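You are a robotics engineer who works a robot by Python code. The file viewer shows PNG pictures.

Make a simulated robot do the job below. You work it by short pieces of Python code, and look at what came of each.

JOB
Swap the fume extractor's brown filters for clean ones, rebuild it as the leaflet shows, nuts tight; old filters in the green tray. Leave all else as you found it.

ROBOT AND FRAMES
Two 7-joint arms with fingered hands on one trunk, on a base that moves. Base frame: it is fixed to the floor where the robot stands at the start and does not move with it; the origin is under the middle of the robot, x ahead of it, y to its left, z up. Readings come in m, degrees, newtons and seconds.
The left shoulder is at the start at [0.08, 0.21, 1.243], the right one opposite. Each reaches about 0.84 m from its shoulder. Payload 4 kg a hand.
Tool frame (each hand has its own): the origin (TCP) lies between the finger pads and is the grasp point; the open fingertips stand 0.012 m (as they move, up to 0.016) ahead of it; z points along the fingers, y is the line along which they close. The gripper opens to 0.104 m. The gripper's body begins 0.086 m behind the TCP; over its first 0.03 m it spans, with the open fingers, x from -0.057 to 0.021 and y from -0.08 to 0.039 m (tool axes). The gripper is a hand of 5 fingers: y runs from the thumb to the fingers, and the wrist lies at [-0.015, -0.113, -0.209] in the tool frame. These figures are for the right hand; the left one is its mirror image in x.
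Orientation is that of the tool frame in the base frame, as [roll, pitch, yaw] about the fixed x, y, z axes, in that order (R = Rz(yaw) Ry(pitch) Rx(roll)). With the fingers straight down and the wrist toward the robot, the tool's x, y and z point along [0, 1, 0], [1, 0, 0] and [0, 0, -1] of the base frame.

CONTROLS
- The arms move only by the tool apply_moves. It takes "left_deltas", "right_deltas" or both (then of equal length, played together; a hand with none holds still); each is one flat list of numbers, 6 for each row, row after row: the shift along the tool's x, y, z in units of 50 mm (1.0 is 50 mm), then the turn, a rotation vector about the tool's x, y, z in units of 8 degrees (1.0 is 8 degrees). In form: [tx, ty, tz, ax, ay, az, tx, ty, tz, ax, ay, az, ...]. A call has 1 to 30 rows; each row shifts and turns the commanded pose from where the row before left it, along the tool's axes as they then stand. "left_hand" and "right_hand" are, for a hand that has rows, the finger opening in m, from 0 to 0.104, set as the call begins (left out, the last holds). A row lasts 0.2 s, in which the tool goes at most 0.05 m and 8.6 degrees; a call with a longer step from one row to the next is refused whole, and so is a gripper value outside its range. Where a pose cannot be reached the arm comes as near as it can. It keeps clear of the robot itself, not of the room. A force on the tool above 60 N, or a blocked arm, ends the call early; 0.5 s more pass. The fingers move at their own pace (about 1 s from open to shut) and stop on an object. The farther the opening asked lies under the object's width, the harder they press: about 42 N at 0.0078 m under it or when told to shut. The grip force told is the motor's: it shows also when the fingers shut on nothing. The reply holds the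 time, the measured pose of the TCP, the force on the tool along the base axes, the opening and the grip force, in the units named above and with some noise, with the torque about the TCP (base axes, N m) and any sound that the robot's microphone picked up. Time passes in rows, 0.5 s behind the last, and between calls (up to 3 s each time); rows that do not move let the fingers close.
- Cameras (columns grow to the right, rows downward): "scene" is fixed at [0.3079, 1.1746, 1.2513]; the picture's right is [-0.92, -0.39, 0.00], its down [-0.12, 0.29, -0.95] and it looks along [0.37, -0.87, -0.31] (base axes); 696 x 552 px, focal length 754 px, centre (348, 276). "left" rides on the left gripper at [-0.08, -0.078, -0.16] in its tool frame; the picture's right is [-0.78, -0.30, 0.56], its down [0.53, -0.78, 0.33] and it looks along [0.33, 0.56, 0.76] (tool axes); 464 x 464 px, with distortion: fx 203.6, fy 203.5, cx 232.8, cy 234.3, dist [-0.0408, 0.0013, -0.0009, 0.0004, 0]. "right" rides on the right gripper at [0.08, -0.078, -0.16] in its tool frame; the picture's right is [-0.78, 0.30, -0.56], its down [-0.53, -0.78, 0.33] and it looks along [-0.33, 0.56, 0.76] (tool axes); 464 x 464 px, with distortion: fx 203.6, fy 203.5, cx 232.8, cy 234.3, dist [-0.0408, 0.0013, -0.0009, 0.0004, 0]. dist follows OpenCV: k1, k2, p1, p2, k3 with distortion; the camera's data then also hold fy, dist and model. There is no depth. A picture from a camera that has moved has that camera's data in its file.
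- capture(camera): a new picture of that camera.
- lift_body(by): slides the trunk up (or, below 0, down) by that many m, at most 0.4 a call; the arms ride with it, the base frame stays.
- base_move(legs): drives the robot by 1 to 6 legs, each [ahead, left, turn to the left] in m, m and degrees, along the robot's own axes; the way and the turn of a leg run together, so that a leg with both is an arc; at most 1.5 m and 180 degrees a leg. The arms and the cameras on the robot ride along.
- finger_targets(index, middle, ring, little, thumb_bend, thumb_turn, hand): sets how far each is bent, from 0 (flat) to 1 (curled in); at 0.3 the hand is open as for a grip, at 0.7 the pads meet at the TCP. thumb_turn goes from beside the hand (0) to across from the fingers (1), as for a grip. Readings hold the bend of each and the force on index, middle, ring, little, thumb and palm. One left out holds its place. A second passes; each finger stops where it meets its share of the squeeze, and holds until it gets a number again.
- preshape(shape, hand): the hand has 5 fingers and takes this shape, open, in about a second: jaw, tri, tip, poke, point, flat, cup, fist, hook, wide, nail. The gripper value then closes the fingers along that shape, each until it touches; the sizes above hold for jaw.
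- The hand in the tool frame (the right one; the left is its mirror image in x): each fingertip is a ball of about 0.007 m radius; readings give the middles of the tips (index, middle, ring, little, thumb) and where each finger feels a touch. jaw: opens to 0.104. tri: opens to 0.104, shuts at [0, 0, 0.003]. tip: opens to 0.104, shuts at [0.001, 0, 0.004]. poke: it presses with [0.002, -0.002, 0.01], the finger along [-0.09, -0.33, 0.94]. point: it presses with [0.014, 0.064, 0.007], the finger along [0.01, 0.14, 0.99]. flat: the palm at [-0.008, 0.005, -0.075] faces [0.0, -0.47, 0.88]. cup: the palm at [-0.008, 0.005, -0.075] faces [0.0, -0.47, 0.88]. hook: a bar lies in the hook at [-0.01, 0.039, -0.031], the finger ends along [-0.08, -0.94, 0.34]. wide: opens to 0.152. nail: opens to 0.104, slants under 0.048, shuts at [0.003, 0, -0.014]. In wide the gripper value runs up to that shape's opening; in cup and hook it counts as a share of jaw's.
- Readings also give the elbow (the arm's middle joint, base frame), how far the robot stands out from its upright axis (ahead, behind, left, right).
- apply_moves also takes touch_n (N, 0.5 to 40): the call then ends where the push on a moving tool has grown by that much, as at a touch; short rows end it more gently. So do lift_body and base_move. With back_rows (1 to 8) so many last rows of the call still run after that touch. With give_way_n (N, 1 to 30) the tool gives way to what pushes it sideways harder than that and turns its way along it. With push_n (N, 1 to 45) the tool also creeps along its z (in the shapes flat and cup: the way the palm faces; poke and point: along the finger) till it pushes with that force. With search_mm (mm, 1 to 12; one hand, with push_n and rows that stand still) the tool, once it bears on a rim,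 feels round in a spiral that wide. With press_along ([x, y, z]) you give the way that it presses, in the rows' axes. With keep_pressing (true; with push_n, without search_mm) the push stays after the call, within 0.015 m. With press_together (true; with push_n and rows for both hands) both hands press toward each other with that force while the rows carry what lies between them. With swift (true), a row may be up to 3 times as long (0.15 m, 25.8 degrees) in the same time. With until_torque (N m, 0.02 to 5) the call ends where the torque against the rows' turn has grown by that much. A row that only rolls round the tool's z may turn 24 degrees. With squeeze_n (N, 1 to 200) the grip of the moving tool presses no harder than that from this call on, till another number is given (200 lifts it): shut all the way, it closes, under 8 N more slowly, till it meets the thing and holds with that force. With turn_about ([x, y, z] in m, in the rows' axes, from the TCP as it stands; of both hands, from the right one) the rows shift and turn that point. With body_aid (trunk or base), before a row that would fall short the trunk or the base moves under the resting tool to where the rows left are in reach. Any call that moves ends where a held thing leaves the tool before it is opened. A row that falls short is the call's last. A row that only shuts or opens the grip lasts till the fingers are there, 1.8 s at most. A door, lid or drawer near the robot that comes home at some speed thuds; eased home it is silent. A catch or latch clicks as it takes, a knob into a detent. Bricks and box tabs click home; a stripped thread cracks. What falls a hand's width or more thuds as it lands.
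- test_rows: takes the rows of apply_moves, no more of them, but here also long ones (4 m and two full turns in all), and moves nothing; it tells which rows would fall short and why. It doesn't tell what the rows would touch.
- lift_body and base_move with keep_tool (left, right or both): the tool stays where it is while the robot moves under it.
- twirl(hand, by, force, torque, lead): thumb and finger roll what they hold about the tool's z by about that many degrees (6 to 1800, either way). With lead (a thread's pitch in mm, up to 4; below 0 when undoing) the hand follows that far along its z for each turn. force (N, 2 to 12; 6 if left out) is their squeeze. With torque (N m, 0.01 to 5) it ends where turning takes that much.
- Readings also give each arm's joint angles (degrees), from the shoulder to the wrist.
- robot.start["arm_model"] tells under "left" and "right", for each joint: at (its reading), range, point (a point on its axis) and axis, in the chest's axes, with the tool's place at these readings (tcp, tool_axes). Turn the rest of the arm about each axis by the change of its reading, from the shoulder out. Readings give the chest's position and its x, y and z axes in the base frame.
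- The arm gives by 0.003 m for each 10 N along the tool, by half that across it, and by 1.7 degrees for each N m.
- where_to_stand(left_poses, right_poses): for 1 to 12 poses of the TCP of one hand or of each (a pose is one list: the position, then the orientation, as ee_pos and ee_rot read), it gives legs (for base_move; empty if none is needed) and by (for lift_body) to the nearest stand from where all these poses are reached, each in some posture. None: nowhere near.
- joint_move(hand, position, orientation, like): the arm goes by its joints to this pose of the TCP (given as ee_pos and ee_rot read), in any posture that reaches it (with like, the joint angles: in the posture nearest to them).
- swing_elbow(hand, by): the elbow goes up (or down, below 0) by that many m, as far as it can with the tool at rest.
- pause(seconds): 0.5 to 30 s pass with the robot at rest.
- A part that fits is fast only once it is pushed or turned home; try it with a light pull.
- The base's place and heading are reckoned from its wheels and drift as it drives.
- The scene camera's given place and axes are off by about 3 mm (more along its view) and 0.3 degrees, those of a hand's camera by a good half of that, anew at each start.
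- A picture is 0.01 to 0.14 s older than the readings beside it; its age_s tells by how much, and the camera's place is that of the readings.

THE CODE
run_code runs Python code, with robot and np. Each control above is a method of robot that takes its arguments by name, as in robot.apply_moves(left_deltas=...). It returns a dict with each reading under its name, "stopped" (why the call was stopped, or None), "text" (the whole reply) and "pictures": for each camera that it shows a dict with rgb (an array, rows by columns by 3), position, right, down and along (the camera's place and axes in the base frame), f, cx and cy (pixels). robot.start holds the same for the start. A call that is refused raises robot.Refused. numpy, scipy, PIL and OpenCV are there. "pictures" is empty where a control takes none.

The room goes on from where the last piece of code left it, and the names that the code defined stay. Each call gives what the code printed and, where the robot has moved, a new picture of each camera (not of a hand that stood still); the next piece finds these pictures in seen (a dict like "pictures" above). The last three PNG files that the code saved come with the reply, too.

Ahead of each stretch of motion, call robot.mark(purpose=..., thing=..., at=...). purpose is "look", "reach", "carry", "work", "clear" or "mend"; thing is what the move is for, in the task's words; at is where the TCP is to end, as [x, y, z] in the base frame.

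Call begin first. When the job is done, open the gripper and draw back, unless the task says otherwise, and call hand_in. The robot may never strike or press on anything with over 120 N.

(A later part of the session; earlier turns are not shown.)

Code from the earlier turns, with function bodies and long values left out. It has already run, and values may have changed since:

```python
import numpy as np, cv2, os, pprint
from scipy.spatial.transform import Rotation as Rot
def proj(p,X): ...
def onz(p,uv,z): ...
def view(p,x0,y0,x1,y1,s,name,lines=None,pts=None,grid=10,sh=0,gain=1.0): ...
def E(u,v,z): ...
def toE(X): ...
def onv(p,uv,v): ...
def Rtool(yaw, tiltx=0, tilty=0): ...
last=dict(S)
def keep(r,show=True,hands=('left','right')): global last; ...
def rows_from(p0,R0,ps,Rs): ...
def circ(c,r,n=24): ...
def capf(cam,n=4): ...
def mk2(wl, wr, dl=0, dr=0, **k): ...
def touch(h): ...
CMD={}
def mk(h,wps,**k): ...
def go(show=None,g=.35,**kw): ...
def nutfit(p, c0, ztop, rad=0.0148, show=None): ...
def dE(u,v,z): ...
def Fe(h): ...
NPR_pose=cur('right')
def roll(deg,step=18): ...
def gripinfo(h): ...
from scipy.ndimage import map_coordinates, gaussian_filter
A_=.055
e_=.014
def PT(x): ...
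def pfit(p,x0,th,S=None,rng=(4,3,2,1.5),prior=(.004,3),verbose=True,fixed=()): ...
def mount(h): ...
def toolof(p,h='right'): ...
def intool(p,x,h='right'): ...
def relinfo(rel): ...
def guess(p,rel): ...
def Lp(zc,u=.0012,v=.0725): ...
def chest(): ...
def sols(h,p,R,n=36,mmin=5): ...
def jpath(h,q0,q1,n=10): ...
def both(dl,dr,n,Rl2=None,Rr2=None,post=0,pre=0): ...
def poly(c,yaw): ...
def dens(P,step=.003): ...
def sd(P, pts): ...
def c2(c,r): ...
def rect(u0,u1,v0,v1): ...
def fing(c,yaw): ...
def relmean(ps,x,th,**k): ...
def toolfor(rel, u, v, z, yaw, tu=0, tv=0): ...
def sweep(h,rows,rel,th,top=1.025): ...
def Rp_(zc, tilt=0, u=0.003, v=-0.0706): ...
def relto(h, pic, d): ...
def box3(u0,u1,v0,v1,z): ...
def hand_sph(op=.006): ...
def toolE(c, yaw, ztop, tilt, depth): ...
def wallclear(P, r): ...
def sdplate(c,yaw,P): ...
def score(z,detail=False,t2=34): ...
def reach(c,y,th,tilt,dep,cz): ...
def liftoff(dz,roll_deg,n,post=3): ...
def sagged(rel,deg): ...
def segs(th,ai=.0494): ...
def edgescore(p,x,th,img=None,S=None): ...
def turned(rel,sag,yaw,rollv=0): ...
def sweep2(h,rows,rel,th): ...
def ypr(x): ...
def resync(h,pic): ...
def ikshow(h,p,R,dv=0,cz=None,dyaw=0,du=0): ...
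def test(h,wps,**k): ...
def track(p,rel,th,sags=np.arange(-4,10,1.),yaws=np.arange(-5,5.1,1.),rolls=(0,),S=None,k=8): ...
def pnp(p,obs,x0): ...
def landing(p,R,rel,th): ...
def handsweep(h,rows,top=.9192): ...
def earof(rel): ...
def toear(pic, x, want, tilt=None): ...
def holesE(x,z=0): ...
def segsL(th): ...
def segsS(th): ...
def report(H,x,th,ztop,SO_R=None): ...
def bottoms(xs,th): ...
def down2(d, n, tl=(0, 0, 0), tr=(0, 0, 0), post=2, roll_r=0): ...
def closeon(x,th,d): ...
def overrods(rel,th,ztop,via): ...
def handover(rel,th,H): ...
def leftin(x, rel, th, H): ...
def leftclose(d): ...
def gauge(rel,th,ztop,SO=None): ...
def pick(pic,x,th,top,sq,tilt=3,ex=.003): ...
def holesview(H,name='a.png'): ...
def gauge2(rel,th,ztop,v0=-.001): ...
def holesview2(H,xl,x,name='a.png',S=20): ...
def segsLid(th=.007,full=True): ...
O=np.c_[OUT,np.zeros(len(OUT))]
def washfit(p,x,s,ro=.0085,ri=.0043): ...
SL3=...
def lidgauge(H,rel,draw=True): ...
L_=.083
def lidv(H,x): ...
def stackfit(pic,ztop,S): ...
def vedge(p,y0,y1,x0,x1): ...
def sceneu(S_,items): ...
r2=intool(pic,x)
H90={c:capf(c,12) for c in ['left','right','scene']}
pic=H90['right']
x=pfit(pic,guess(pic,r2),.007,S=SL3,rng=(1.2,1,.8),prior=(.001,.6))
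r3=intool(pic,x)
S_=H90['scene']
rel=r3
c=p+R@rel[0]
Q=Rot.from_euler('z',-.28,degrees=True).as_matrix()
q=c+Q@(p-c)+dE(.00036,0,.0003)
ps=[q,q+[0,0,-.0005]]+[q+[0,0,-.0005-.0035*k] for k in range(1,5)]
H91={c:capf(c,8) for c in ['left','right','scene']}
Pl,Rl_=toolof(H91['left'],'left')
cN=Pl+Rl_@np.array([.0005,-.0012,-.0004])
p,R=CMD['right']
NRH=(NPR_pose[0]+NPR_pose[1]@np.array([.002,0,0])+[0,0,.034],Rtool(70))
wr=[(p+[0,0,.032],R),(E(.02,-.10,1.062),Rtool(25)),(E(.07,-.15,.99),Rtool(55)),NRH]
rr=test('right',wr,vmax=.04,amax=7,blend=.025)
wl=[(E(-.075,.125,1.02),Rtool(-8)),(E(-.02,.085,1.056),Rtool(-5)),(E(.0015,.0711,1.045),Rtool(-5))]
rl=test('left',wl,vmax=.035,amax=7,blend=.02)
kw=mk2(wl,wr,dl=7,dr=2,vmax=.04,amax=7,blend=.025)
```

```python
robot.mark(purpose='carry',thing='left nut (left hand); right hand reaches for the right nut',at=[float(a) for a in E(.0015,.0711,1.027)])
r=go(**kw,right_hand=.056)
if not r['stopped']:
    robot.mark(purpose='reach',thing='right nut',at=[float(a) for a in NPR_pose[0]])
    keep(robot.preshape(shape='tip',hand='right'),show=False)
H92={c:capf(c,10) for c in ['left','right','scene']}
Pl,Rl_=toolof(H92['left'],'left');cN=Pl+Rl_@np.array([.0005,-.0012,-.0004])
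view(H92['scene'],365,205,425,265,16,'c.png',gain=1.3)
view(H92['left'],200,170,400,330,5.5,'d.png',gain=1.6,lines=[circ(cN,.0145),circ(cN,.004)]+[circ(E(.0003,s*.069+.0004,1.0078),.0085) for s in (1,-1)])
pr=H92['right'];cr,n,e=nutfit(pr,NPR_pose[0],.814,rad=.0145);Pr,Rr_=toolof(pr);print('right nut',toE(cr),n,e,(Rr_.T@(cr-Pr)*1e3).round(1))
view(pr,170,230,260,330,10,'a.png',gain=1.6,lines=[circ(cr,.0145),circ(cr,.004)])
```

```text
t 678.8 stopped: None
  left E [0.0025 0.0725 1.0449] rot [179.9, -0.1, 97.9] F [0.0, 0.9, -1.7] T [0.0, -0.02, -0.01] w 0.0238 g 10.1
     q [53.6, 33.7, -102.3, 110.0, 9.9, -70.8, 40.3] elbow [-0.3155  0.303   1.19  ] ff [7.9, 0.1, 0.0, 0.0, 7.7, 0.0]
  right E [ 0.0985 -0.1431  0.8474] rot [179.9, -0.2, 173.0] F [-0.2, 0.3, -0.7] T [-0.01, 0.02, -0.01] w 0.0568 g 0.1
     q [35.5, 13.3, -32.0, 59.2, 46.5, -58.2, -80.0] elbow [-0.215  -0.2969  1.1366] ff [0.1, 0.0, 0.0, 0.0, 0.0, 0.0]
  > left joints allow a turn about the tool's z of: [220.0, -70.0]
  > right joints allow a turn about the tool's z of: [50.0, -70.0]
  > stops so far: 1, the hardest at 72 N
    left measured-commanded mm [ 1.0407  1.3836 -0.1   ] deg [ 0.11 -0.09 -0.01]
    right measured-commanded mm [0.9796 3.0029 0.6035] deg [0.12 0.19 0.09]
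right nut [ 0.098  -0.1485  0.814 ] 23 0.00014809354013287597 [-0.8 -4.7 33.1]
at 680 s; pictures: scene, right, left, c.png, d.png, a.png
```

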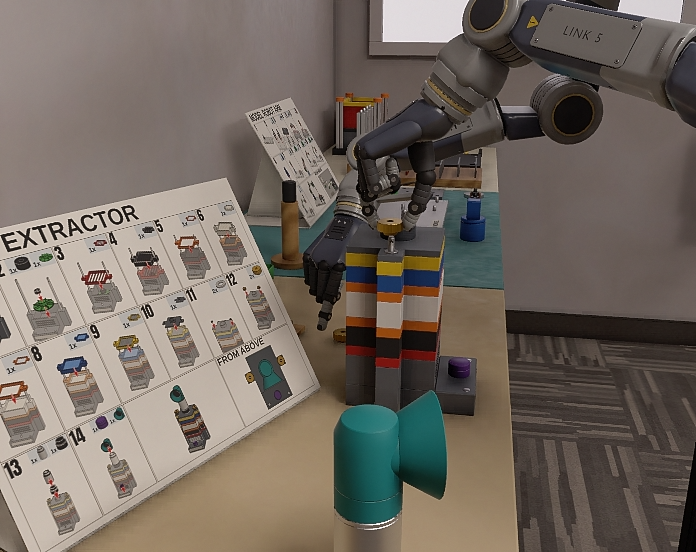

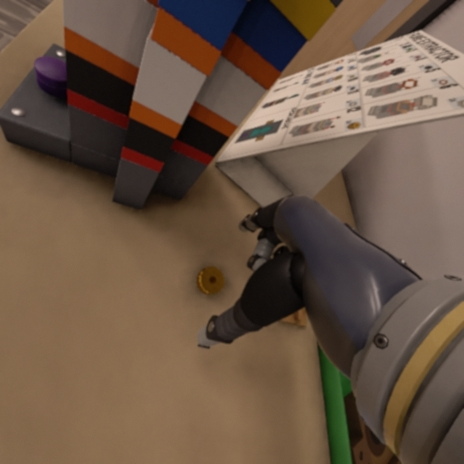

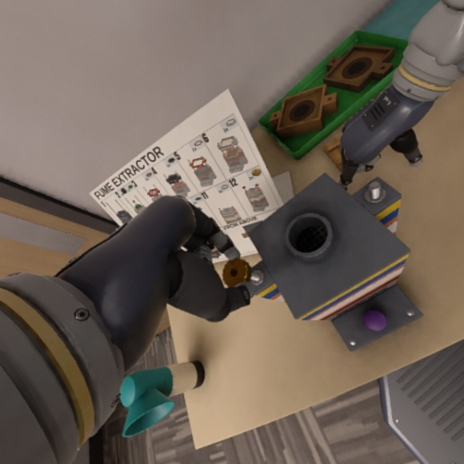

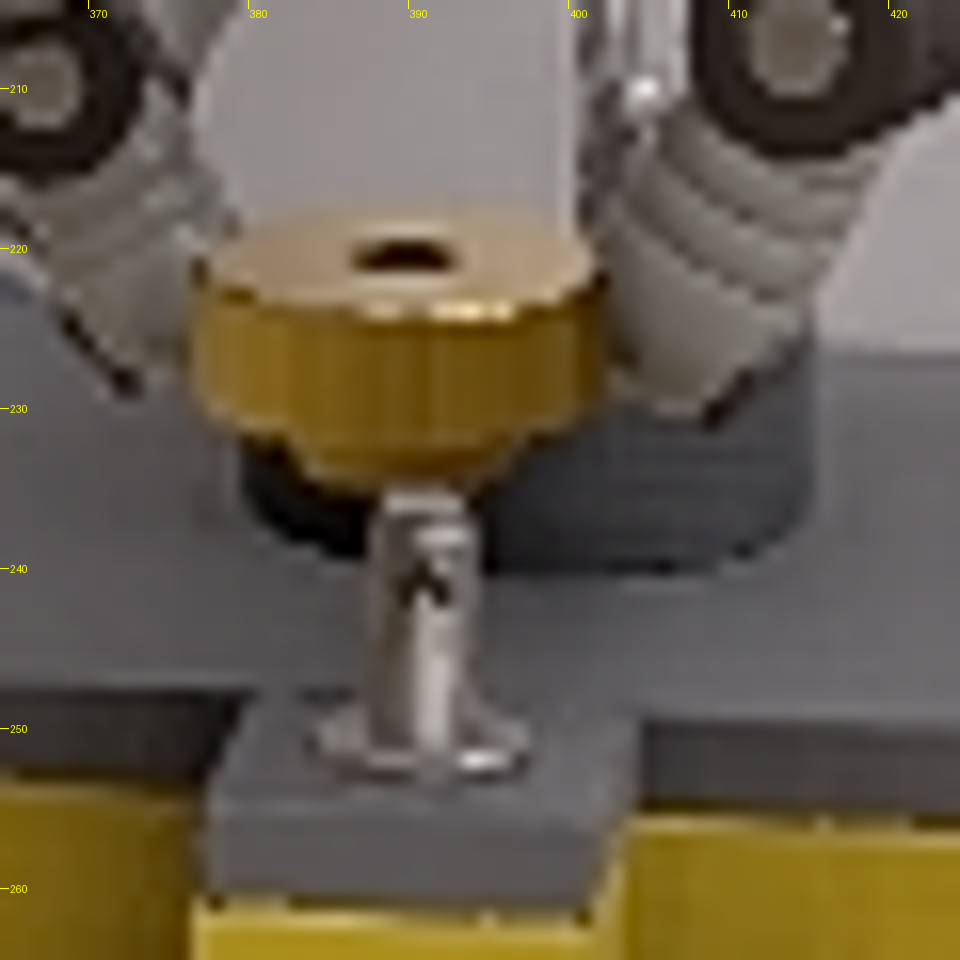

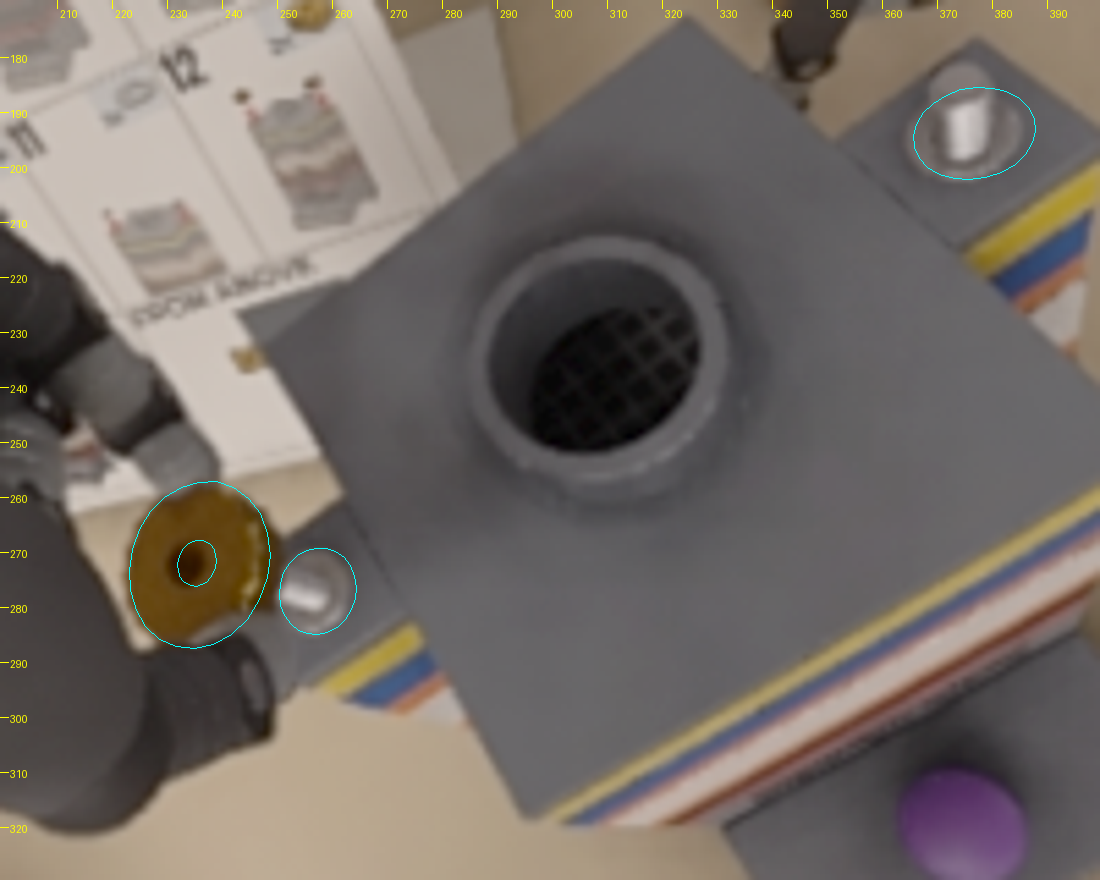

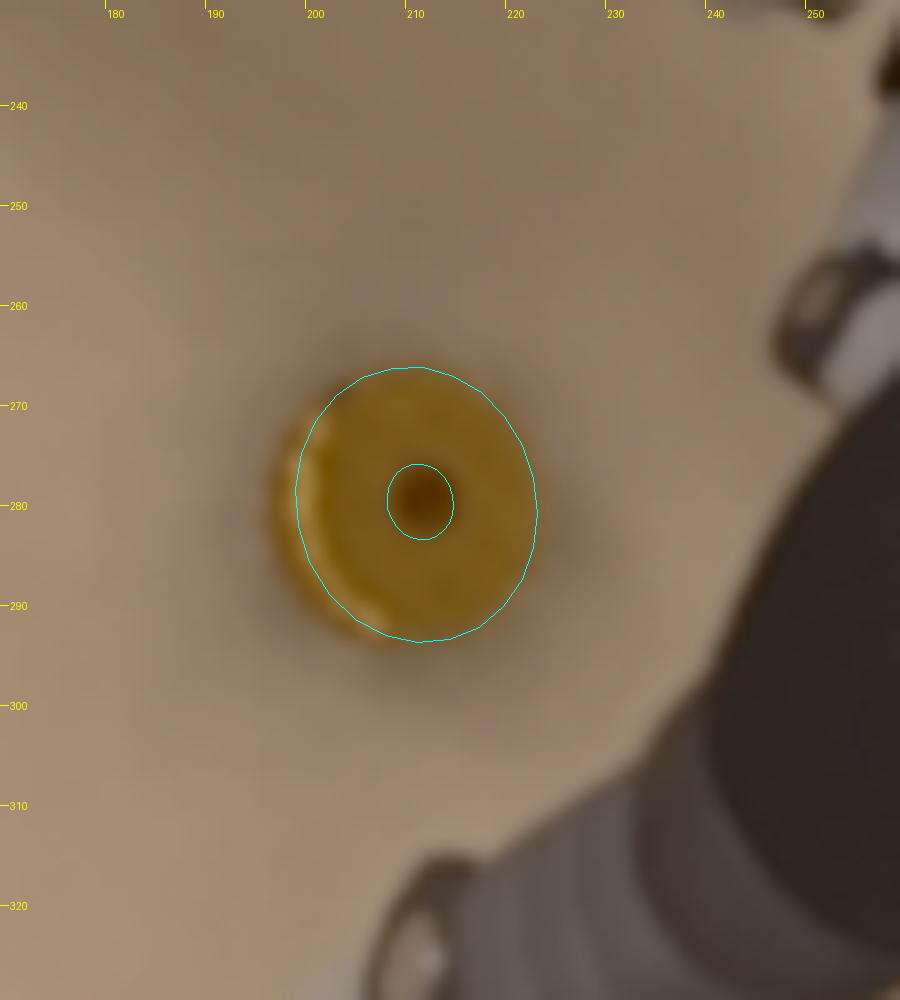

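```python
def darkspot(p,uv0,r=3.2,ch=None):
    g=p['rgb'].astype(float).sum(2) if ch is None else p['rgb'][...,ch].astype(float);uv=np.array(uv0,float)
    yy,xx=np.mgrid[:g.shape[0],:g.shape[1]]
    for i in range(6):
        d=np.hypot(xx-uv[0],yy-uv[1]);ring=np.median(g[(d>r+1)&(d<r+3)]);w=np.maximum(0,ring-g)*(d<r+1.5)
        uv=np.array([(w*xx).sum(),(w*yy).sum()])/w.sum()
    return uv
pl=H92['left'];S_=H92['scene']
SLID_L=[((A_,.05,0),(A_,-.05,0)),((.05,A_,0),(.02,A_,0)),((-.025,A_,0),(-.05,A_,0)),((-A_,.05,-.007),(-A_,-.05,-.007)),((-.05,-A_,0),(-.02,-A_,0)),((.012,-L_,0),(-.012,-L_,0)),((e_,-.06,0),(e_,-.08,0)),((-e_,-.06,-.007),(-e_,-.08,-.007)),((-e_,.06,-.007),(-e_,.075,-.007))]
xl=pfit(pl,(0.0005,0.0005,1.0062,0,0,0),.007,S=SLID_L,fixed=(3,4),rng=(2.5,1.5,1))
print('washer against lid hole',[washfit(pl,xl,s).round(2) for s in (1,-1)])
uvh=darkspot(pl,(234.2,271.8));uvs=darkspot(S_,(389.6,220.6),r=2.2);print(uvh,uvs)
ns=onv(S_,uvs,.0694);print('scene: nut top',ns*1e3)
c,R=PT(xl);hole=c+R@np.array([0,.069,0])
ztop=ns[2]-1.0062+xl[2]
q=onz(pl,uvh,ztop);print('left cam nut',q,toE(q),'hole',toE(hole))
sceneu(S_,[('nut L',(223,229,374,379),.0694,.0148),('nut R',(224,228,400,405),.0694,-.0148),('rod L',(238,247,385,389),.0694,.004),('rod R',(238,247,392.8,397),.0694,-.004)])
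view(pl,215,245,285,305,14,'d.png',gain=1.6,lines=[c+O@R.T,circ(hole+[0,0,.0016],.0085),circ(hole+[0,0,ztop-xl[2]],.004),circ(hole+[0,0,ztop-xl[2]],.0145)])
```

```text
fit mm [  -1.1    2.  1008.8] deg [ 0.   -0.   -0.08] n 85 / 119 med 0.14 px
washer against lid hole [array([-0.44, -2.28]), array([-0.89,  1.97])]
[233.4209 272.18  ] [389.8773 220.7239]
scene: nut top [   1.406    69.4    1043.2536]
left cam nut [0.5804 0.3925 1.0458] [0.0014 0.0749 1.0458] hole [-0.001   0.071   1.0088]
nut L 376.6 23 centre u 1.57
nut R 404.6 24 centre u -0.53
rod L 387.35 15 centre u -0.20
rod R 394.05 54 centre u 0.16
at 680 s; pictures: d.png
```

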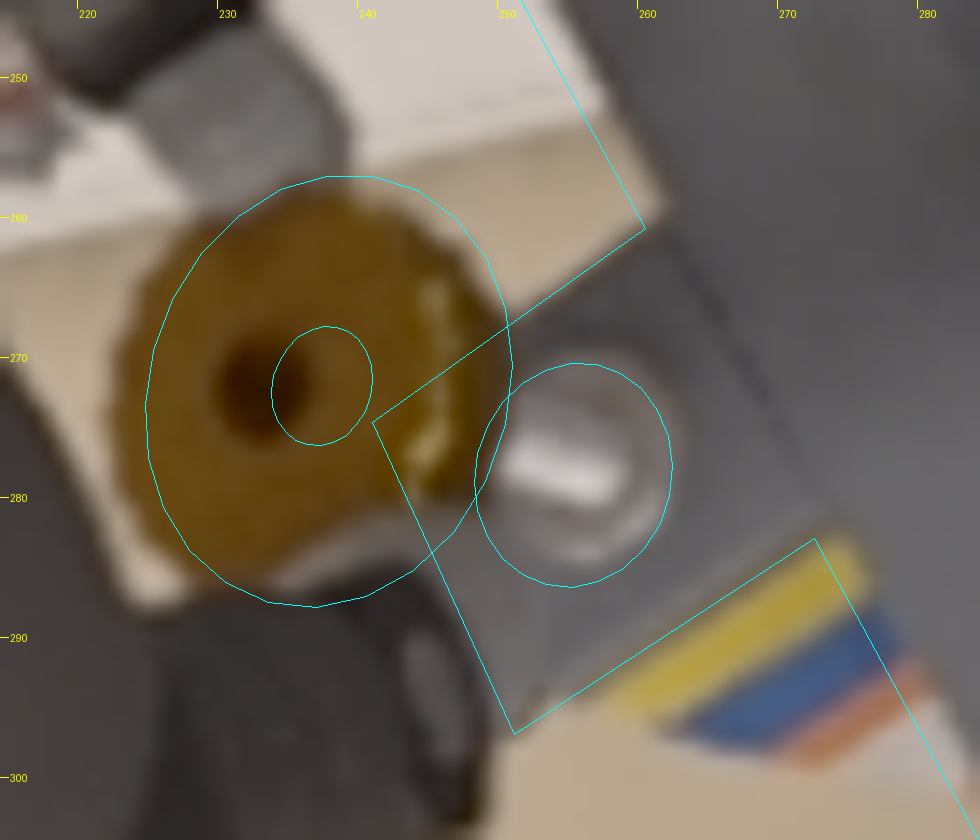

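```python
x0=np.array([0,0,1.0062,0,0,0.])
wl_=washfit(pl,x0,1);wr_=washfit(pl,x0,-1);print('washers',wl_,wr_)
W=np.array([wl_[0]*1e-3,.069+wl_[1]*1e-3])
print('scene washer z',onv(S_,(390.8,250.4),.0694)*1e3)
cfit,n,e=nutfit(pl,E(.001,.073,0),1.0433,rad=.0140);print('outline',toE(cfit),n,e)
for z in (1.042,1.0433,1.0445):
    q=toE(onz(pl,uvh,z));print(z,'nut-washer',((q[:2]-W)*1e3).round(1))
Pl,Rl_=toolof(pl,'left');print('TCP',toE(Pl),'hole in tool',(Rl_.T@(onz(pl,uvh,Pl[2]+.0002)-Pl)*1e3).round(1))
```

```text
washers [ 3.6041 -1.5744] [-2.8468 -3.2935]
scene washer z [  -0.3213   69.4    1008.6213]
outline [0.0019 0.075  1.0433] 23 0.00036471507249666074
1.042 nut-washer [-0.1  9.3]
1.0433 nut-washer [-0.8  8.7]
1.0445 nut-washer [-1.5  8.1]
TCP [0.0025 0.0731 1.0439] hole in tool [ 2.6 -0.4 -0.2]
at 680 s; pictures: none, as the robot has not moved
```

```python
Wc=onz(pl,(256.4,277.2),1.0078);print(toE(Wc))
for z in (1.042,1.0433,1.0445):
    q=toE(onz(pl,uvh,z));print(z,'nut-washer',((q-toE(Wc))[:2]*1e3).round(1))
Wr=onz(pl,(375.2,193.6),1.0078);print(toE(Wr))
view(pl,225,255,275,295,18,'d.png',gain=1.9,sh=1,lines=[circ(Wc,.0085),circ(Wc,.004),circ(Wc+[0,0,.0167],.004),circ(Wc+[0,0,.0355],.004)])
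view(pl,355,172,395,212,20,'a.png',gain=1.6,sh=1,lines=[circ(Wr,.0085),circ(Wr,.004),circ(Wr+[0,0,.0167],.004)])
```

```text
[0.0005 0.0703 1.0078]
1.042 nut-washer [3.  6.5]
1.0433 nut-washer [2.3 5.8]
1.0445 nut-washer [1.6 5.3]
[ 0.0011 -0.068   1.0078]
at 680 s; pictures: d.png, a.png
```

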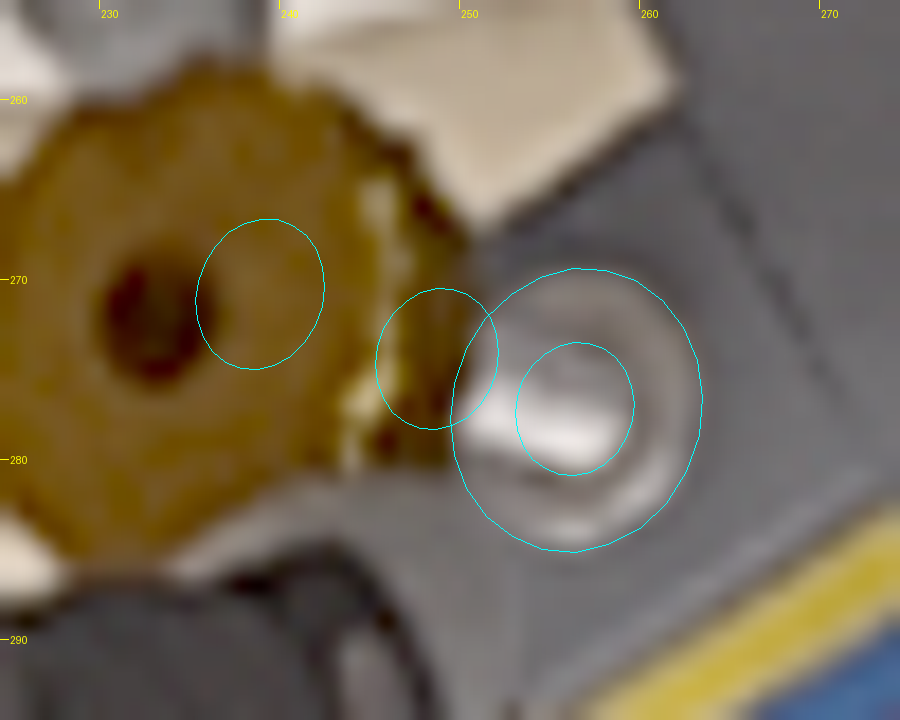

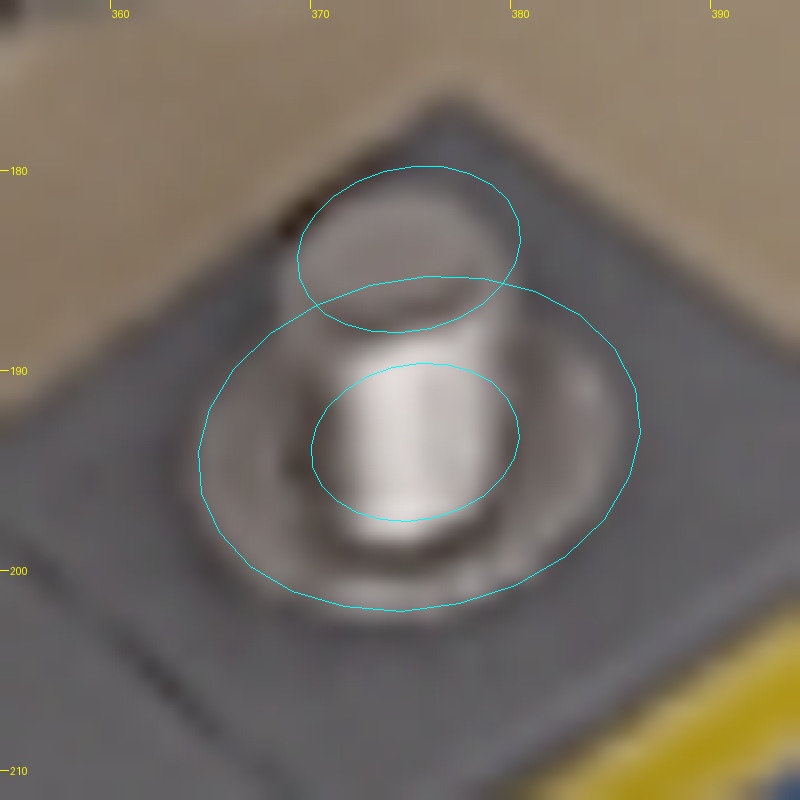

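```python
resync('left',H92['left']);resync('right',H92['right'])
pl_,Rl=CMD['left'];pr_,Rr=CMD['right']
cr,n,e=nutfit(H92['right'],NPR_pose[0],.814,rad=.0141);Pr,Rr_=toolof(H92['right']);tin=Rr_.T@(cr-Pr);print(tin)
GR=pr_+Rr@(tin-np.array([.0003,-.001,-.0006]))
rr=mk('right',[(GR,Rr)],n=5);rl=mk('left',[(pl_+dE(-.0012,-.004,-.003),Rl)],n=3)+[0.]*12
robot.mark(purpose='reach',thing='right nut (left hand centres its nut on the rod)',at=[float(a) for a in GR])
r=go(left_deltas=rl,right_deltas=rr,right_hand=.044,g=.1)
H93={c:capf(c,10) for c in ['left','right','scene']}
pr=H93['right'];cr,n,e=nutfit(pr,cr,.814,rad=.0141);Pr,Rr_=toolof(pr);print('right nut',toE(cr),n,e,(Rr_.T@(cr-Pr)*1e3).round(1))
view(pr,190,230,270,320,10,'a.png',gain=1.6,lines=[circ(cr,.0141),circ(cr,.004)])
pl=H93['left'];S_=H93['scene']
view(S_,365,205,425,265,16,'c.png',gain=1.3)
uvs=darkspot(S_,(390.6,223.6),r=2.2);ns=onv(S_,uvs,.0694);print('scene nut top',ns*1e3)
zt=ns[2]-.0008
cfit,n,e=nutfit(pl,E(.0005,.0703,0),zt,rad=.0141);print('outline',toE(cfit),n,e)
Wr=onz(pl,(375.2,193.6),1.0078)
view(pl,215,250,275,300,16,'d.png',gain=1.9,sh=1,lines=[circ(np.r_[cfit[:2],1.0078],.0085),circ(cfit,.0141)])
```

```text
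[-0.0011 -0.0043  0.0331]
t 681.9 stopped: None
  left E [-0.0004  0.0659  1.0426] rot [179.9, -0.1, 97.9] F [0.6, 0.0, -0.4] T [0.01, -0.02, -0.01] w 0.0238 g 9.1
     q [53.3, 32.9, -103.0, 110.0, 8.7, -71.0, 41.0] elbow [-0.3185  0.3016  1.1849] ff [7.9, 0.1, 0.0, 0.0, 7.6, 0.0]
  right E [ 0.0959 -0.1495  0.8119] rot [179.9, -0.2, 172.9] F [0.6, 0.3, -0.7] T [-0.02, 0.0, -0.02] w 0.0439 g 0.1
     q [35.6, 16.0, -34.9, 49.4, 52.7, -52.2, -85.9] elbow [-0.2012 -0.3012  1.1419] ff [0.1, 0.0, 0.1, 0.1, 0.0, 0.0]
  > left joints allow a turn about the tool's z of: [220.0, -70.0]
  > right joints allow a turn about the tool's z of: [40.0, -50.0]
  > stops so far: 1, the hardest at 72 N
    left measured-commanded mm [-1.6617 -3.0259  1.3023] deg [0.06 0.02 0.04]
    right measured-commanded mm [-3.0058 -2.3014 -1.623 ] deg [ 0.15  0.14 -0.02]
right nut [ 0.0975 -0.1472  0.814 ] 23 0.00016181349099319808 [-0.3  2.6 -1.3]
scene nut top [  -1.2616   69.4    1041.3527]
outline [-0.0004  0.0687  1.0406] 23 0.00035506818567147065
at 682 s; pictures: scene, right, left, a.png, c.png, d.png
```

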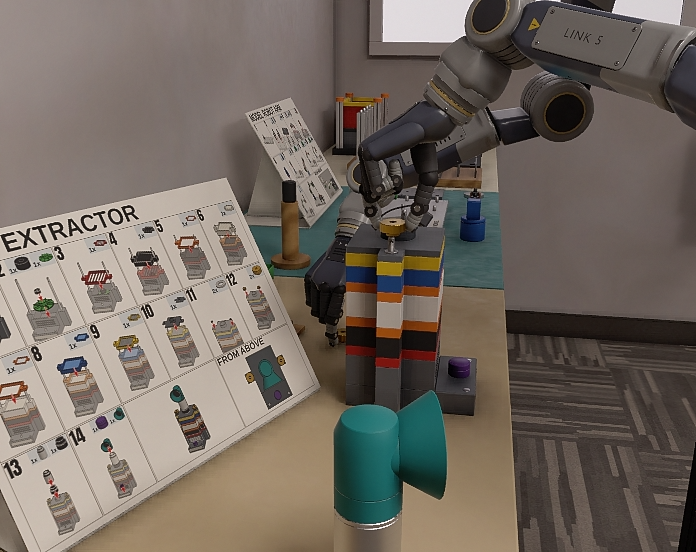

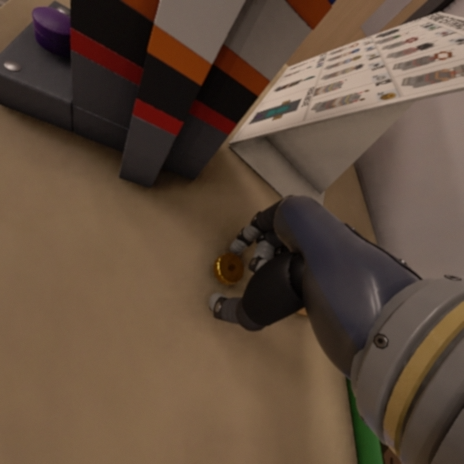

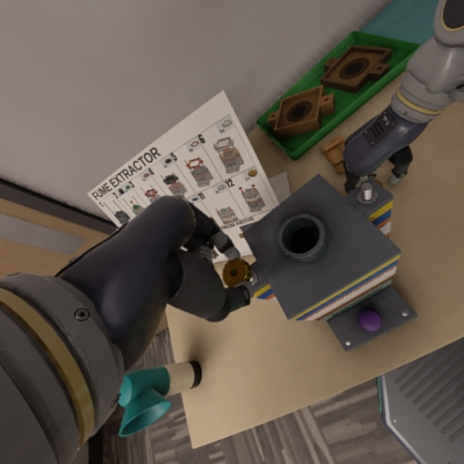

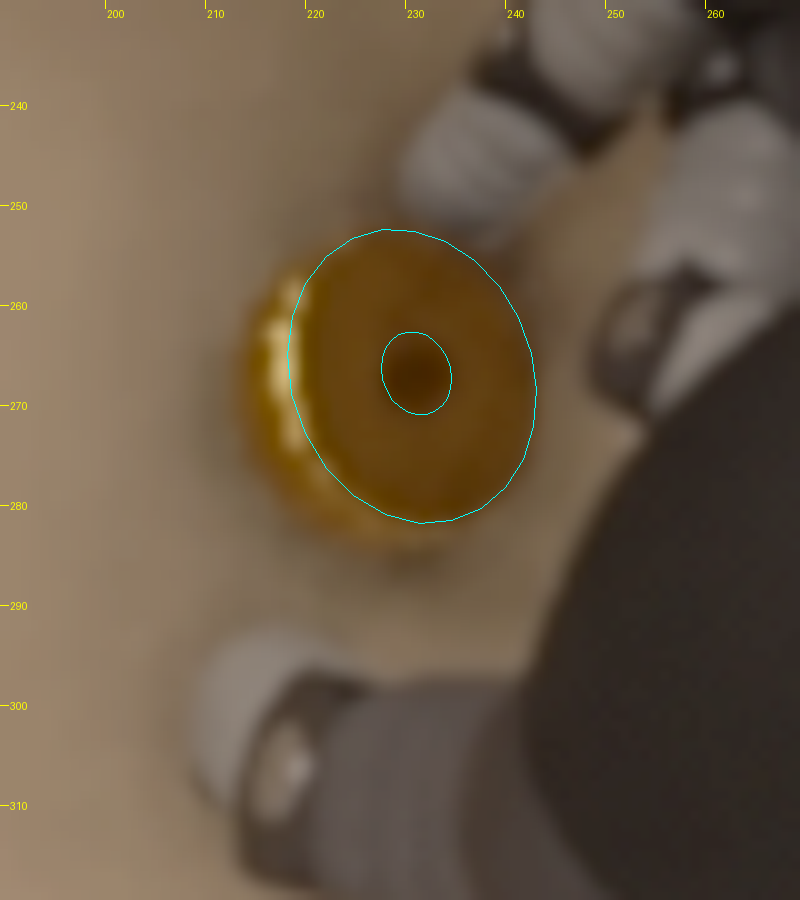

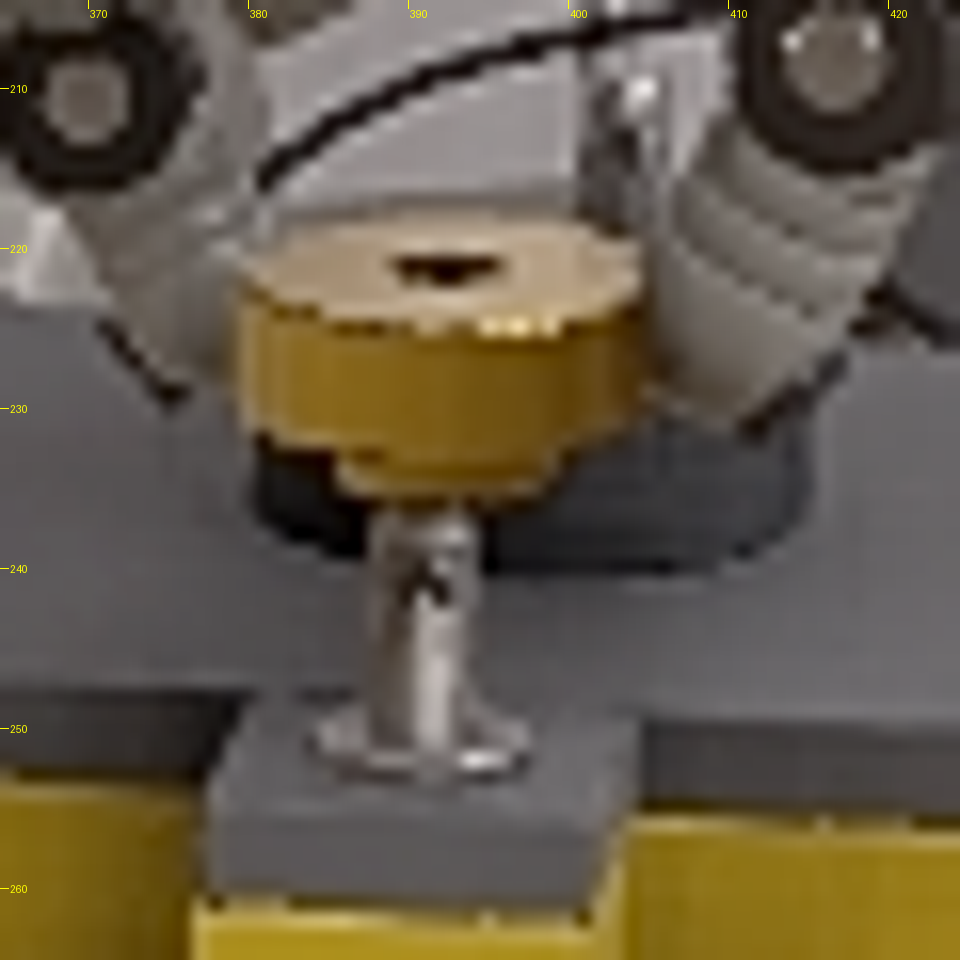

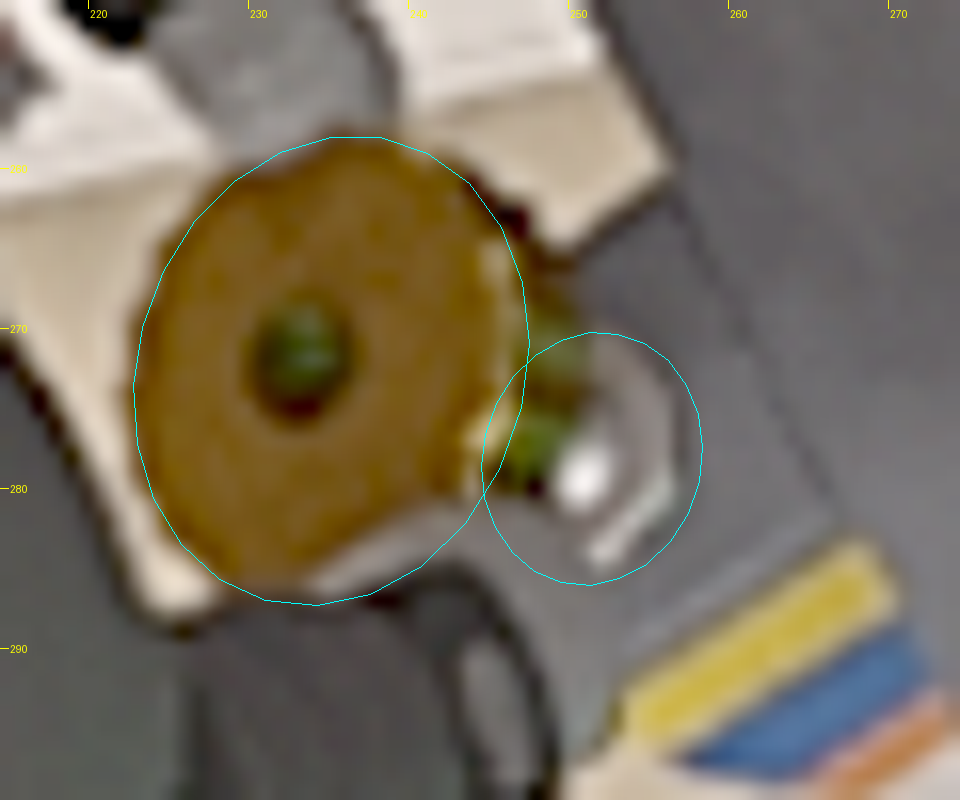

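```python
def brightring(p,c0,z,ro=.0083,angs=np.arange(0,360,10),rng=2.5):
    # match the washer's outer rim (bright inside, dark outside) over the given directions
    g=gaussian_filter(p['rgb'].astype(float).sum(2),.5);a=np.radians(angs);n=np.array([dE(np.cos(t),np.sin(t),0) for t in a]);best=[]
    for du in np.arange(-rng,rng+.01,.1):
        for dv in np.arange(-rng,rng+.01,.1):
            c=E(c0[0]+du*1e-3,c0[1]+dv*1e-3,z);uv=proj(p,np.r_[c+n*(ro-.0009),c+n*(ro+.0009)])
            f=map_coordinates(g,uv[:,::-1].T,order=1);best.append((np.mean(np.sqrt(np.maximum(0,f[:len(a)]-f[len(a):]))),du,dv))
    s,du,dv=max(best);return np.array([c0[0]+du*1e-3,c0[1]+dv*1e-3]),s
angs=np.arange(-190,-10,8)
print('H92',brightring(H92['left'],(.0005,.0703),1.0078,angs=angs),brightring(H92['left'],(.0011,-.068),1.0078,angs=np.arange(0,360,10)))
W,s=brightring(pl,(.0005,.0703),1.0078,angs=np.arange(-170,-10,8));print('H93',W,s,brightring(pl,(.0011,-.068),1.0078))
print('nut-washer',((toE(cfit)[:2]-W)*1e3).round(1))
view(pl,215,250,275,300,16,'d.png',gain=1.9,sh=1,lines=[circ(E(*W,1.0078),.0083),circ(cfit,.0141)])
```

```text
H92 (array([0.0007, 0.0707]), np.float64(7.668659542468809)) (array([ 0.0006, -0.0669]), np.float64(6.487253249788595))
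H93 [0.0009 0.07  ] 7.21056706160641 (array([ 0.0012, -0.0675]), np.float64(6.381168188040148))
nut-washer [-1.3 -1.3]
at 682 s; pictures: d.png
```

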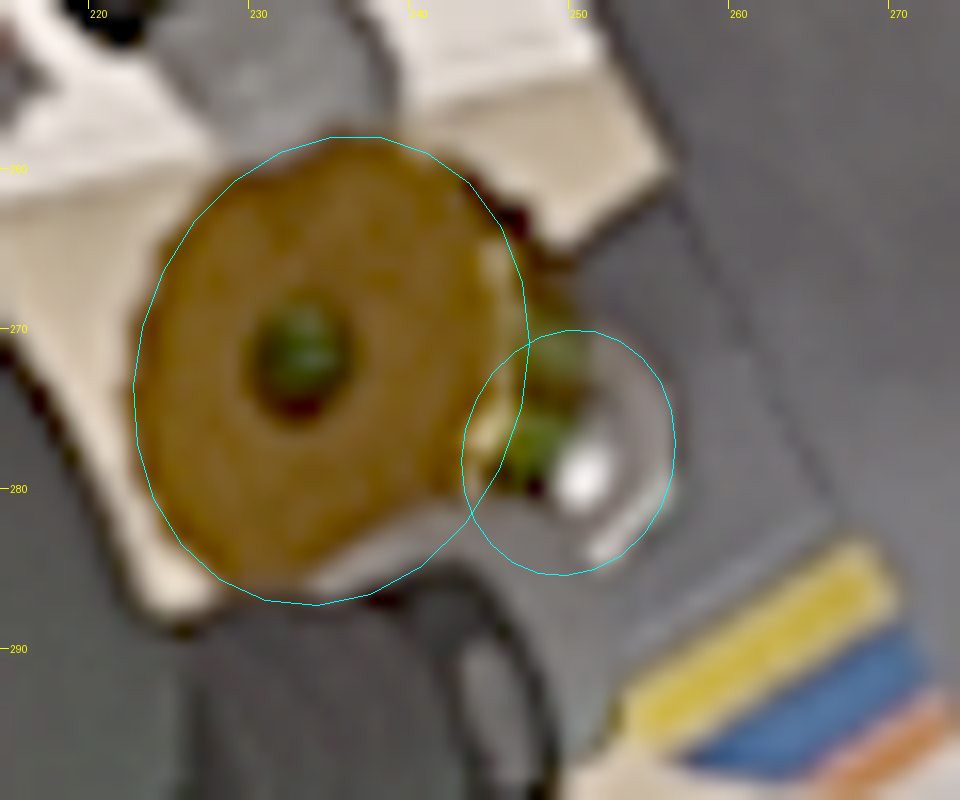

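```python
resync('left',H93['left']);resync('right',H93['right'])
pl_,Rl=CMD['left'];pr_,Rr=CMD['right']
q=pl_+dE(.0011,.0011,0)
ps=[q,q]+[q+[0,0,-d] for d in (.0015,.0035,.006,.009,.012,.0145,.017)]
rl=rows_from(pl_,Rl,ps,[Rl]*len(ps));rr=rows_from(pr_,Rr,[pr_+Rr@np.array([-.0005,.0028,-.0004])],[Rr]);rr+=[0.]*(len(rl)-len(rr))
robot.mark(purpose='carry',thing='left nut onto its rod (right hand grips the right nut)',at=[float(a) for a in ps[-1]])
r=go(left_deltas=rl,right_deltas=rr,right_hand=0.,squeeze_n=10,touch_n=4,g=.1)
gripinfo('left');gripinfo('right')
H94={c:capf(c,8) for c in ['left','right','scene']}
view(H94['scene'],365,210,425,270,16,'c.png',gain=1.3)
pr=H94['right'];cr,n,e=nutfit(pr,cr,.814,rad=.0141);Pr,Rr_=toolof(pr);print('right nut',toE(cr),n,e,(Rr_.T@(cr-Pr)*1e3).round(1))
view(pr,190,230,270,320,10,'a.png',gain=1.6,lines=[circ(cr,.0141),circ(cr,.004)])
```

```text
t 684.5 stopped: stopped in row 9 (left hand): the force on the tool changed by as much as was asked; the commanded pose now lies on the row's line, as far along as the tool got
  left E [0.0022 0.0657 1.0281] rot [179.8, -0.1, 97.9] F [1.0, -0.5, 0.2] T [0.01, 0.01, -0.02] w 0.0237 g 10.0
     q [54.6, 32.2, -104.9, 107.7, 7.6, -68.2, 41.1] elbow [-0.3235  0.3016  1.183 ] ff [9.0, 0.0, 0.1, 0.0, 8.1, 0.0]
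  right E [ 0.0972 -0.147   0.813 ] rot [179.9, -0.2, 173.0] F [-0.2, 0.2, 0.1] T [-0.01, -0.01, 0.03] w 0.0258 g 10.5
     q [35.2, 16.1, -35.0, 49.3, 52.8, -52.0, -85.6] elbow [-0.1989 -0.303   1.1426] ff [8.5, 0.0, 0.0, 0.0, 8.7, 0.0]
  > left joints allow a turn about the tool's z of: [220.0, -70.0]
  > right joints allow a turn about the tool's z of: [40.0, -50.0]
  > stops so far: 1, the hardest at 72 N
  > stopped in row 9 (left hand): the force on the tool changed by as much as was asked; the commanded pose now lies on the row's line, as far along as the tool got
left_touch: [[0.0005, 0.016, 0.0042], -, -, -, [0.0016, -0.014, 0.0034]]
[[0.0, 0.0194, 0.0041], [0.009, -0.0014, -0.0585], [0.0255, -0.0049, -0.065], [0.0366, -0.0052, -0.0695], [-0.0003, -0.0185, 0.0029]]
Fmean E [-0.11 -0.04 -0.45] w 0.0237 g 10.0 [9.0, 0.0, 0.1, 0.0, 8.1, 0.0]
right_touch: [[0.0003, 0.015, 0.0041], -, -, -, [-0.001, -0.0139, 0.0037]]
[[-0.0003, 0.0198, 0.0041], [-0.0087, -0.0026, -0.0589], [-0.0242, -0.0062, -0.064], [-0.0372, -0.0049, -0.0698], [0.0004, -0.0199, 0.0023]]
Fmean E [-0.1  -0.14 -1.02] w 0.0258 g 10.5 [8.5, 0.0, 0.0, 0.0, 8.7, 0.0]
right nut [ 0.0988 -0.1475  0.814 ] 23 0.0002860343176419081 [-1.1 -0.6 -0.7]
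at 685 s; pictures: scene, right, left, c.png, a.png
```

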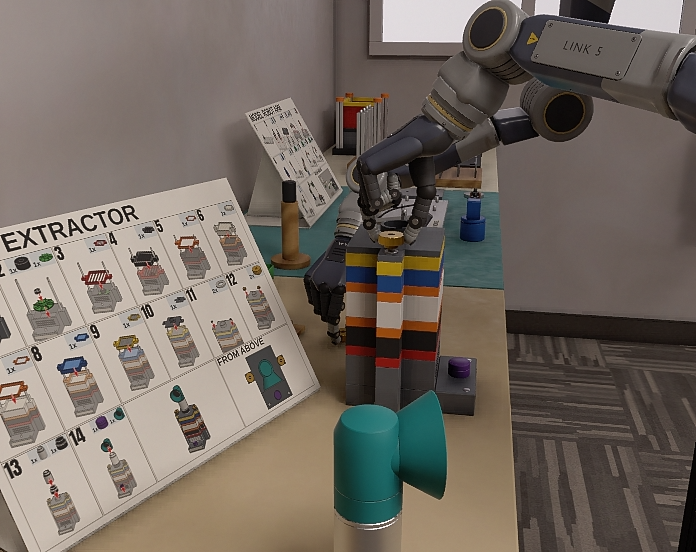

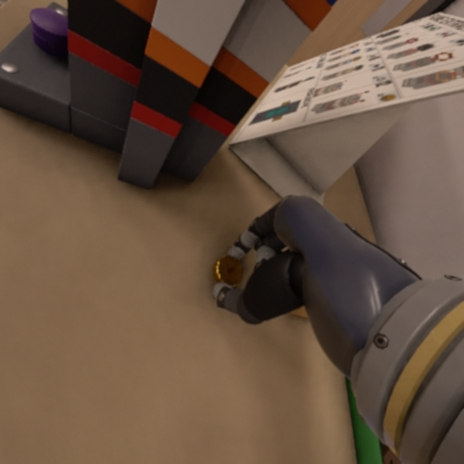

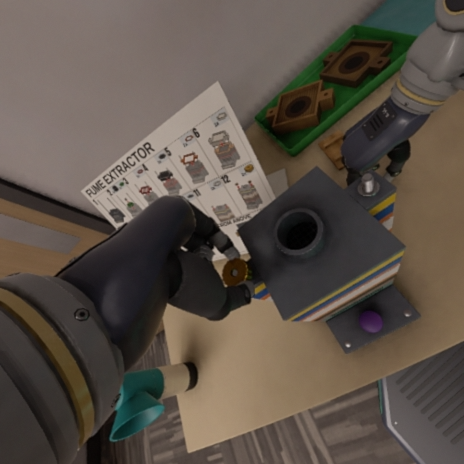

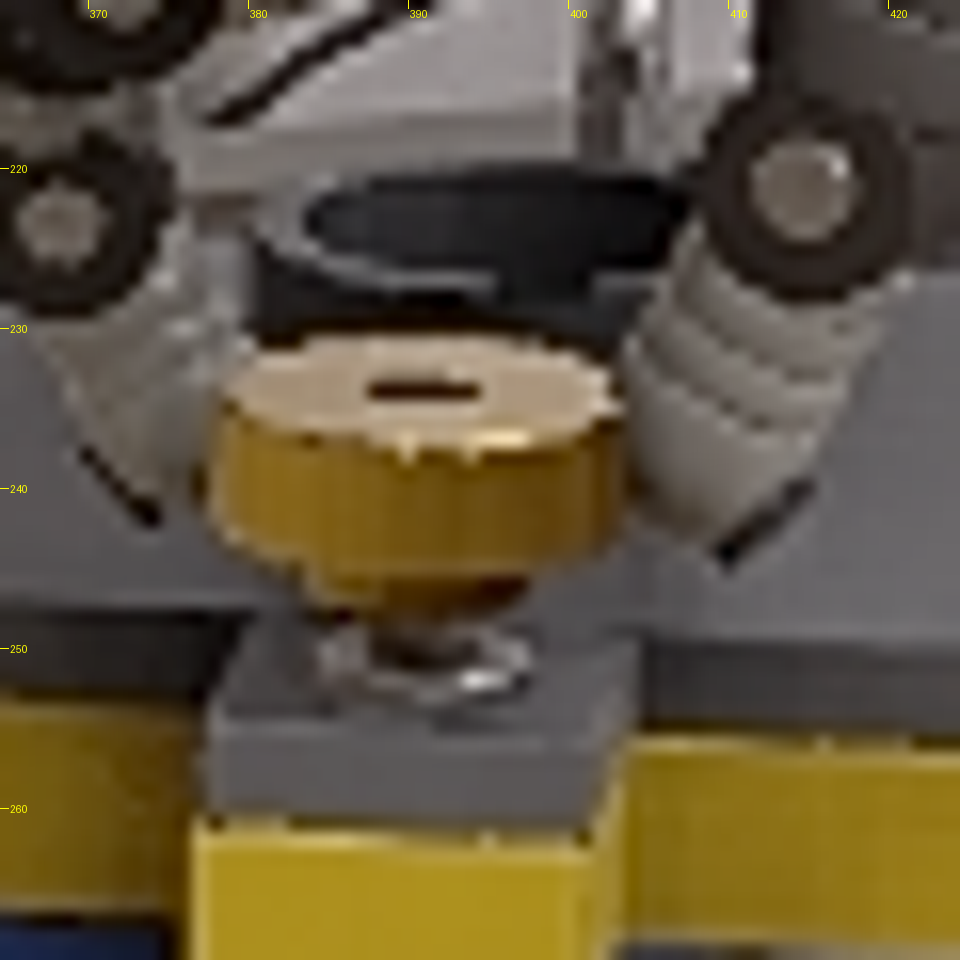

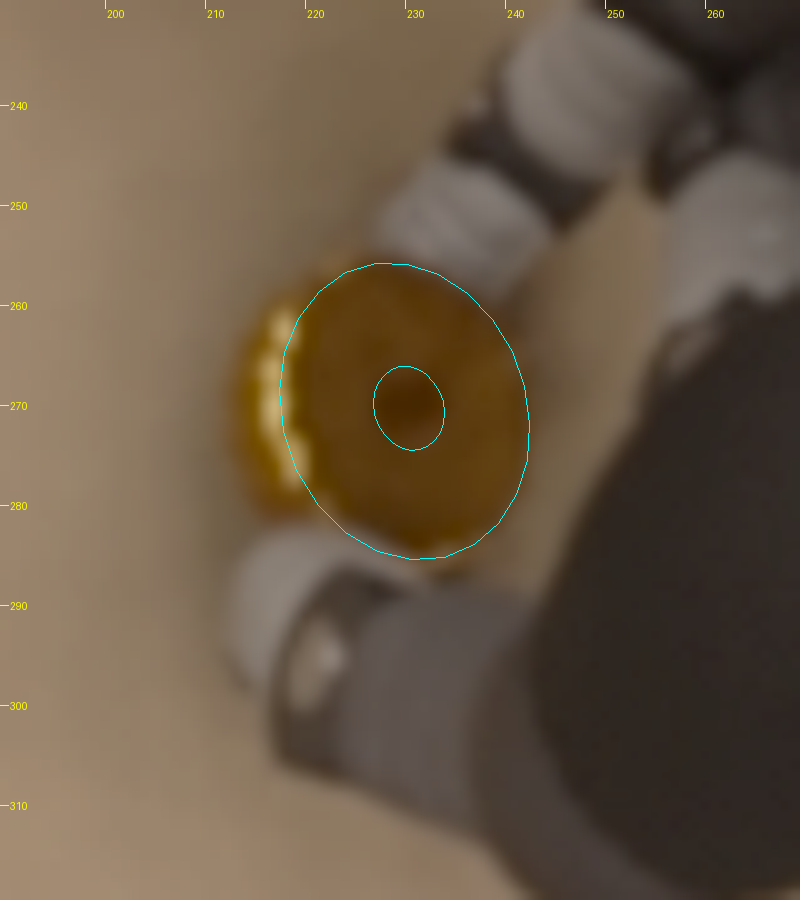

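```python
resync('right',H94['right']);resync('left',H94['left'])
tinR=Rr_.T@(cr-Pr);pr_,Rr=CMD['right']
R105=Rtool(105);HOVR=(E(.0013,-.0678,1.0445)-R105@np.r_[tinR[:2],0],R105)
wr=[(pr_+dE(-.003,-.002,.06),Rr),(E(.07,-.14,1.02),Rtool(88)),(E(.02,-.09,1.056),Rtool(101)),HOVR]
rr=test('right',wr,vmax=.04,amax=7,blend=.025);handsweep('right',rr,1.0062)
full=rr+[0,0,.33,0,0,0]+[0,0,0,0,0,100/8]+[0,0,0,0,0,-100/8]
print(robot.test_rows(right_deltas=full)['text'])
z=[0.]*(len(rr)+6)
print(robot.test_rows(right_deltas=rr+[0,0,.33,0,0,0]+roll(100)+roll(-100),left_deltas=z+roll(100)+roll(-100))['text'])
```

```text
10 every row is in reach
0 [ 0.097 -0.147  0.824] rod 0.086 stack 0.053
1 [ 0.095 -0.148  0.858] rod 0.084 stack 0.052
2 [ 0.091 -0.147  0.896] rod 0.078 stack 0.047
3 [ 0.084 -0.145  0.934] rod 0.069 stack 0.040
4 [ 0.078 -0.143  0.972] rod 0.060 stack 0.035
5 [ 0.07  -0.139  1.008] rod 0.050 stack 0.037
6 [ 0.052 -0.122  1.033] rod 0.031 stack 0.031
7 [ 0.028 -0.098  1.049] rod 0.015 stack 0.031
8 [ 0.007 -0.075  1.049] rod 0.018 stack 0.031
9 [ 0.    -0.067  1.044] rod 0.021 stack 0.027
every row is in reach
right fingertips at the last pose, as now bent (base frame): [[0.601, 0.27, 1.024], [0.62, 0.254, 1.087], [0.636, 0.259, 1.093], [0.646, 0.264, 1.098], [0.62, 0.235, 1.026]]
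every row is in reach
left fingertips at the last pose, as now bent (base frame): [[0.6, 0.388, 1.024], [0.578, 0.394, 1.086], [0.574, 0.409, 1.093], [0.571, 0.421, 1.098], [0.563, 0.382, 1.025]]
right fingertips at the last pose, as now bent (base frame): [[0.601, 0.27, 1.024], [0.62, 0.254, 1.087], [0.636, 0.259, 1.093], [0.646, 0.264, 1.098], [0.62, 0.235, 1.026]]
at 685 s; pictures: scene
```

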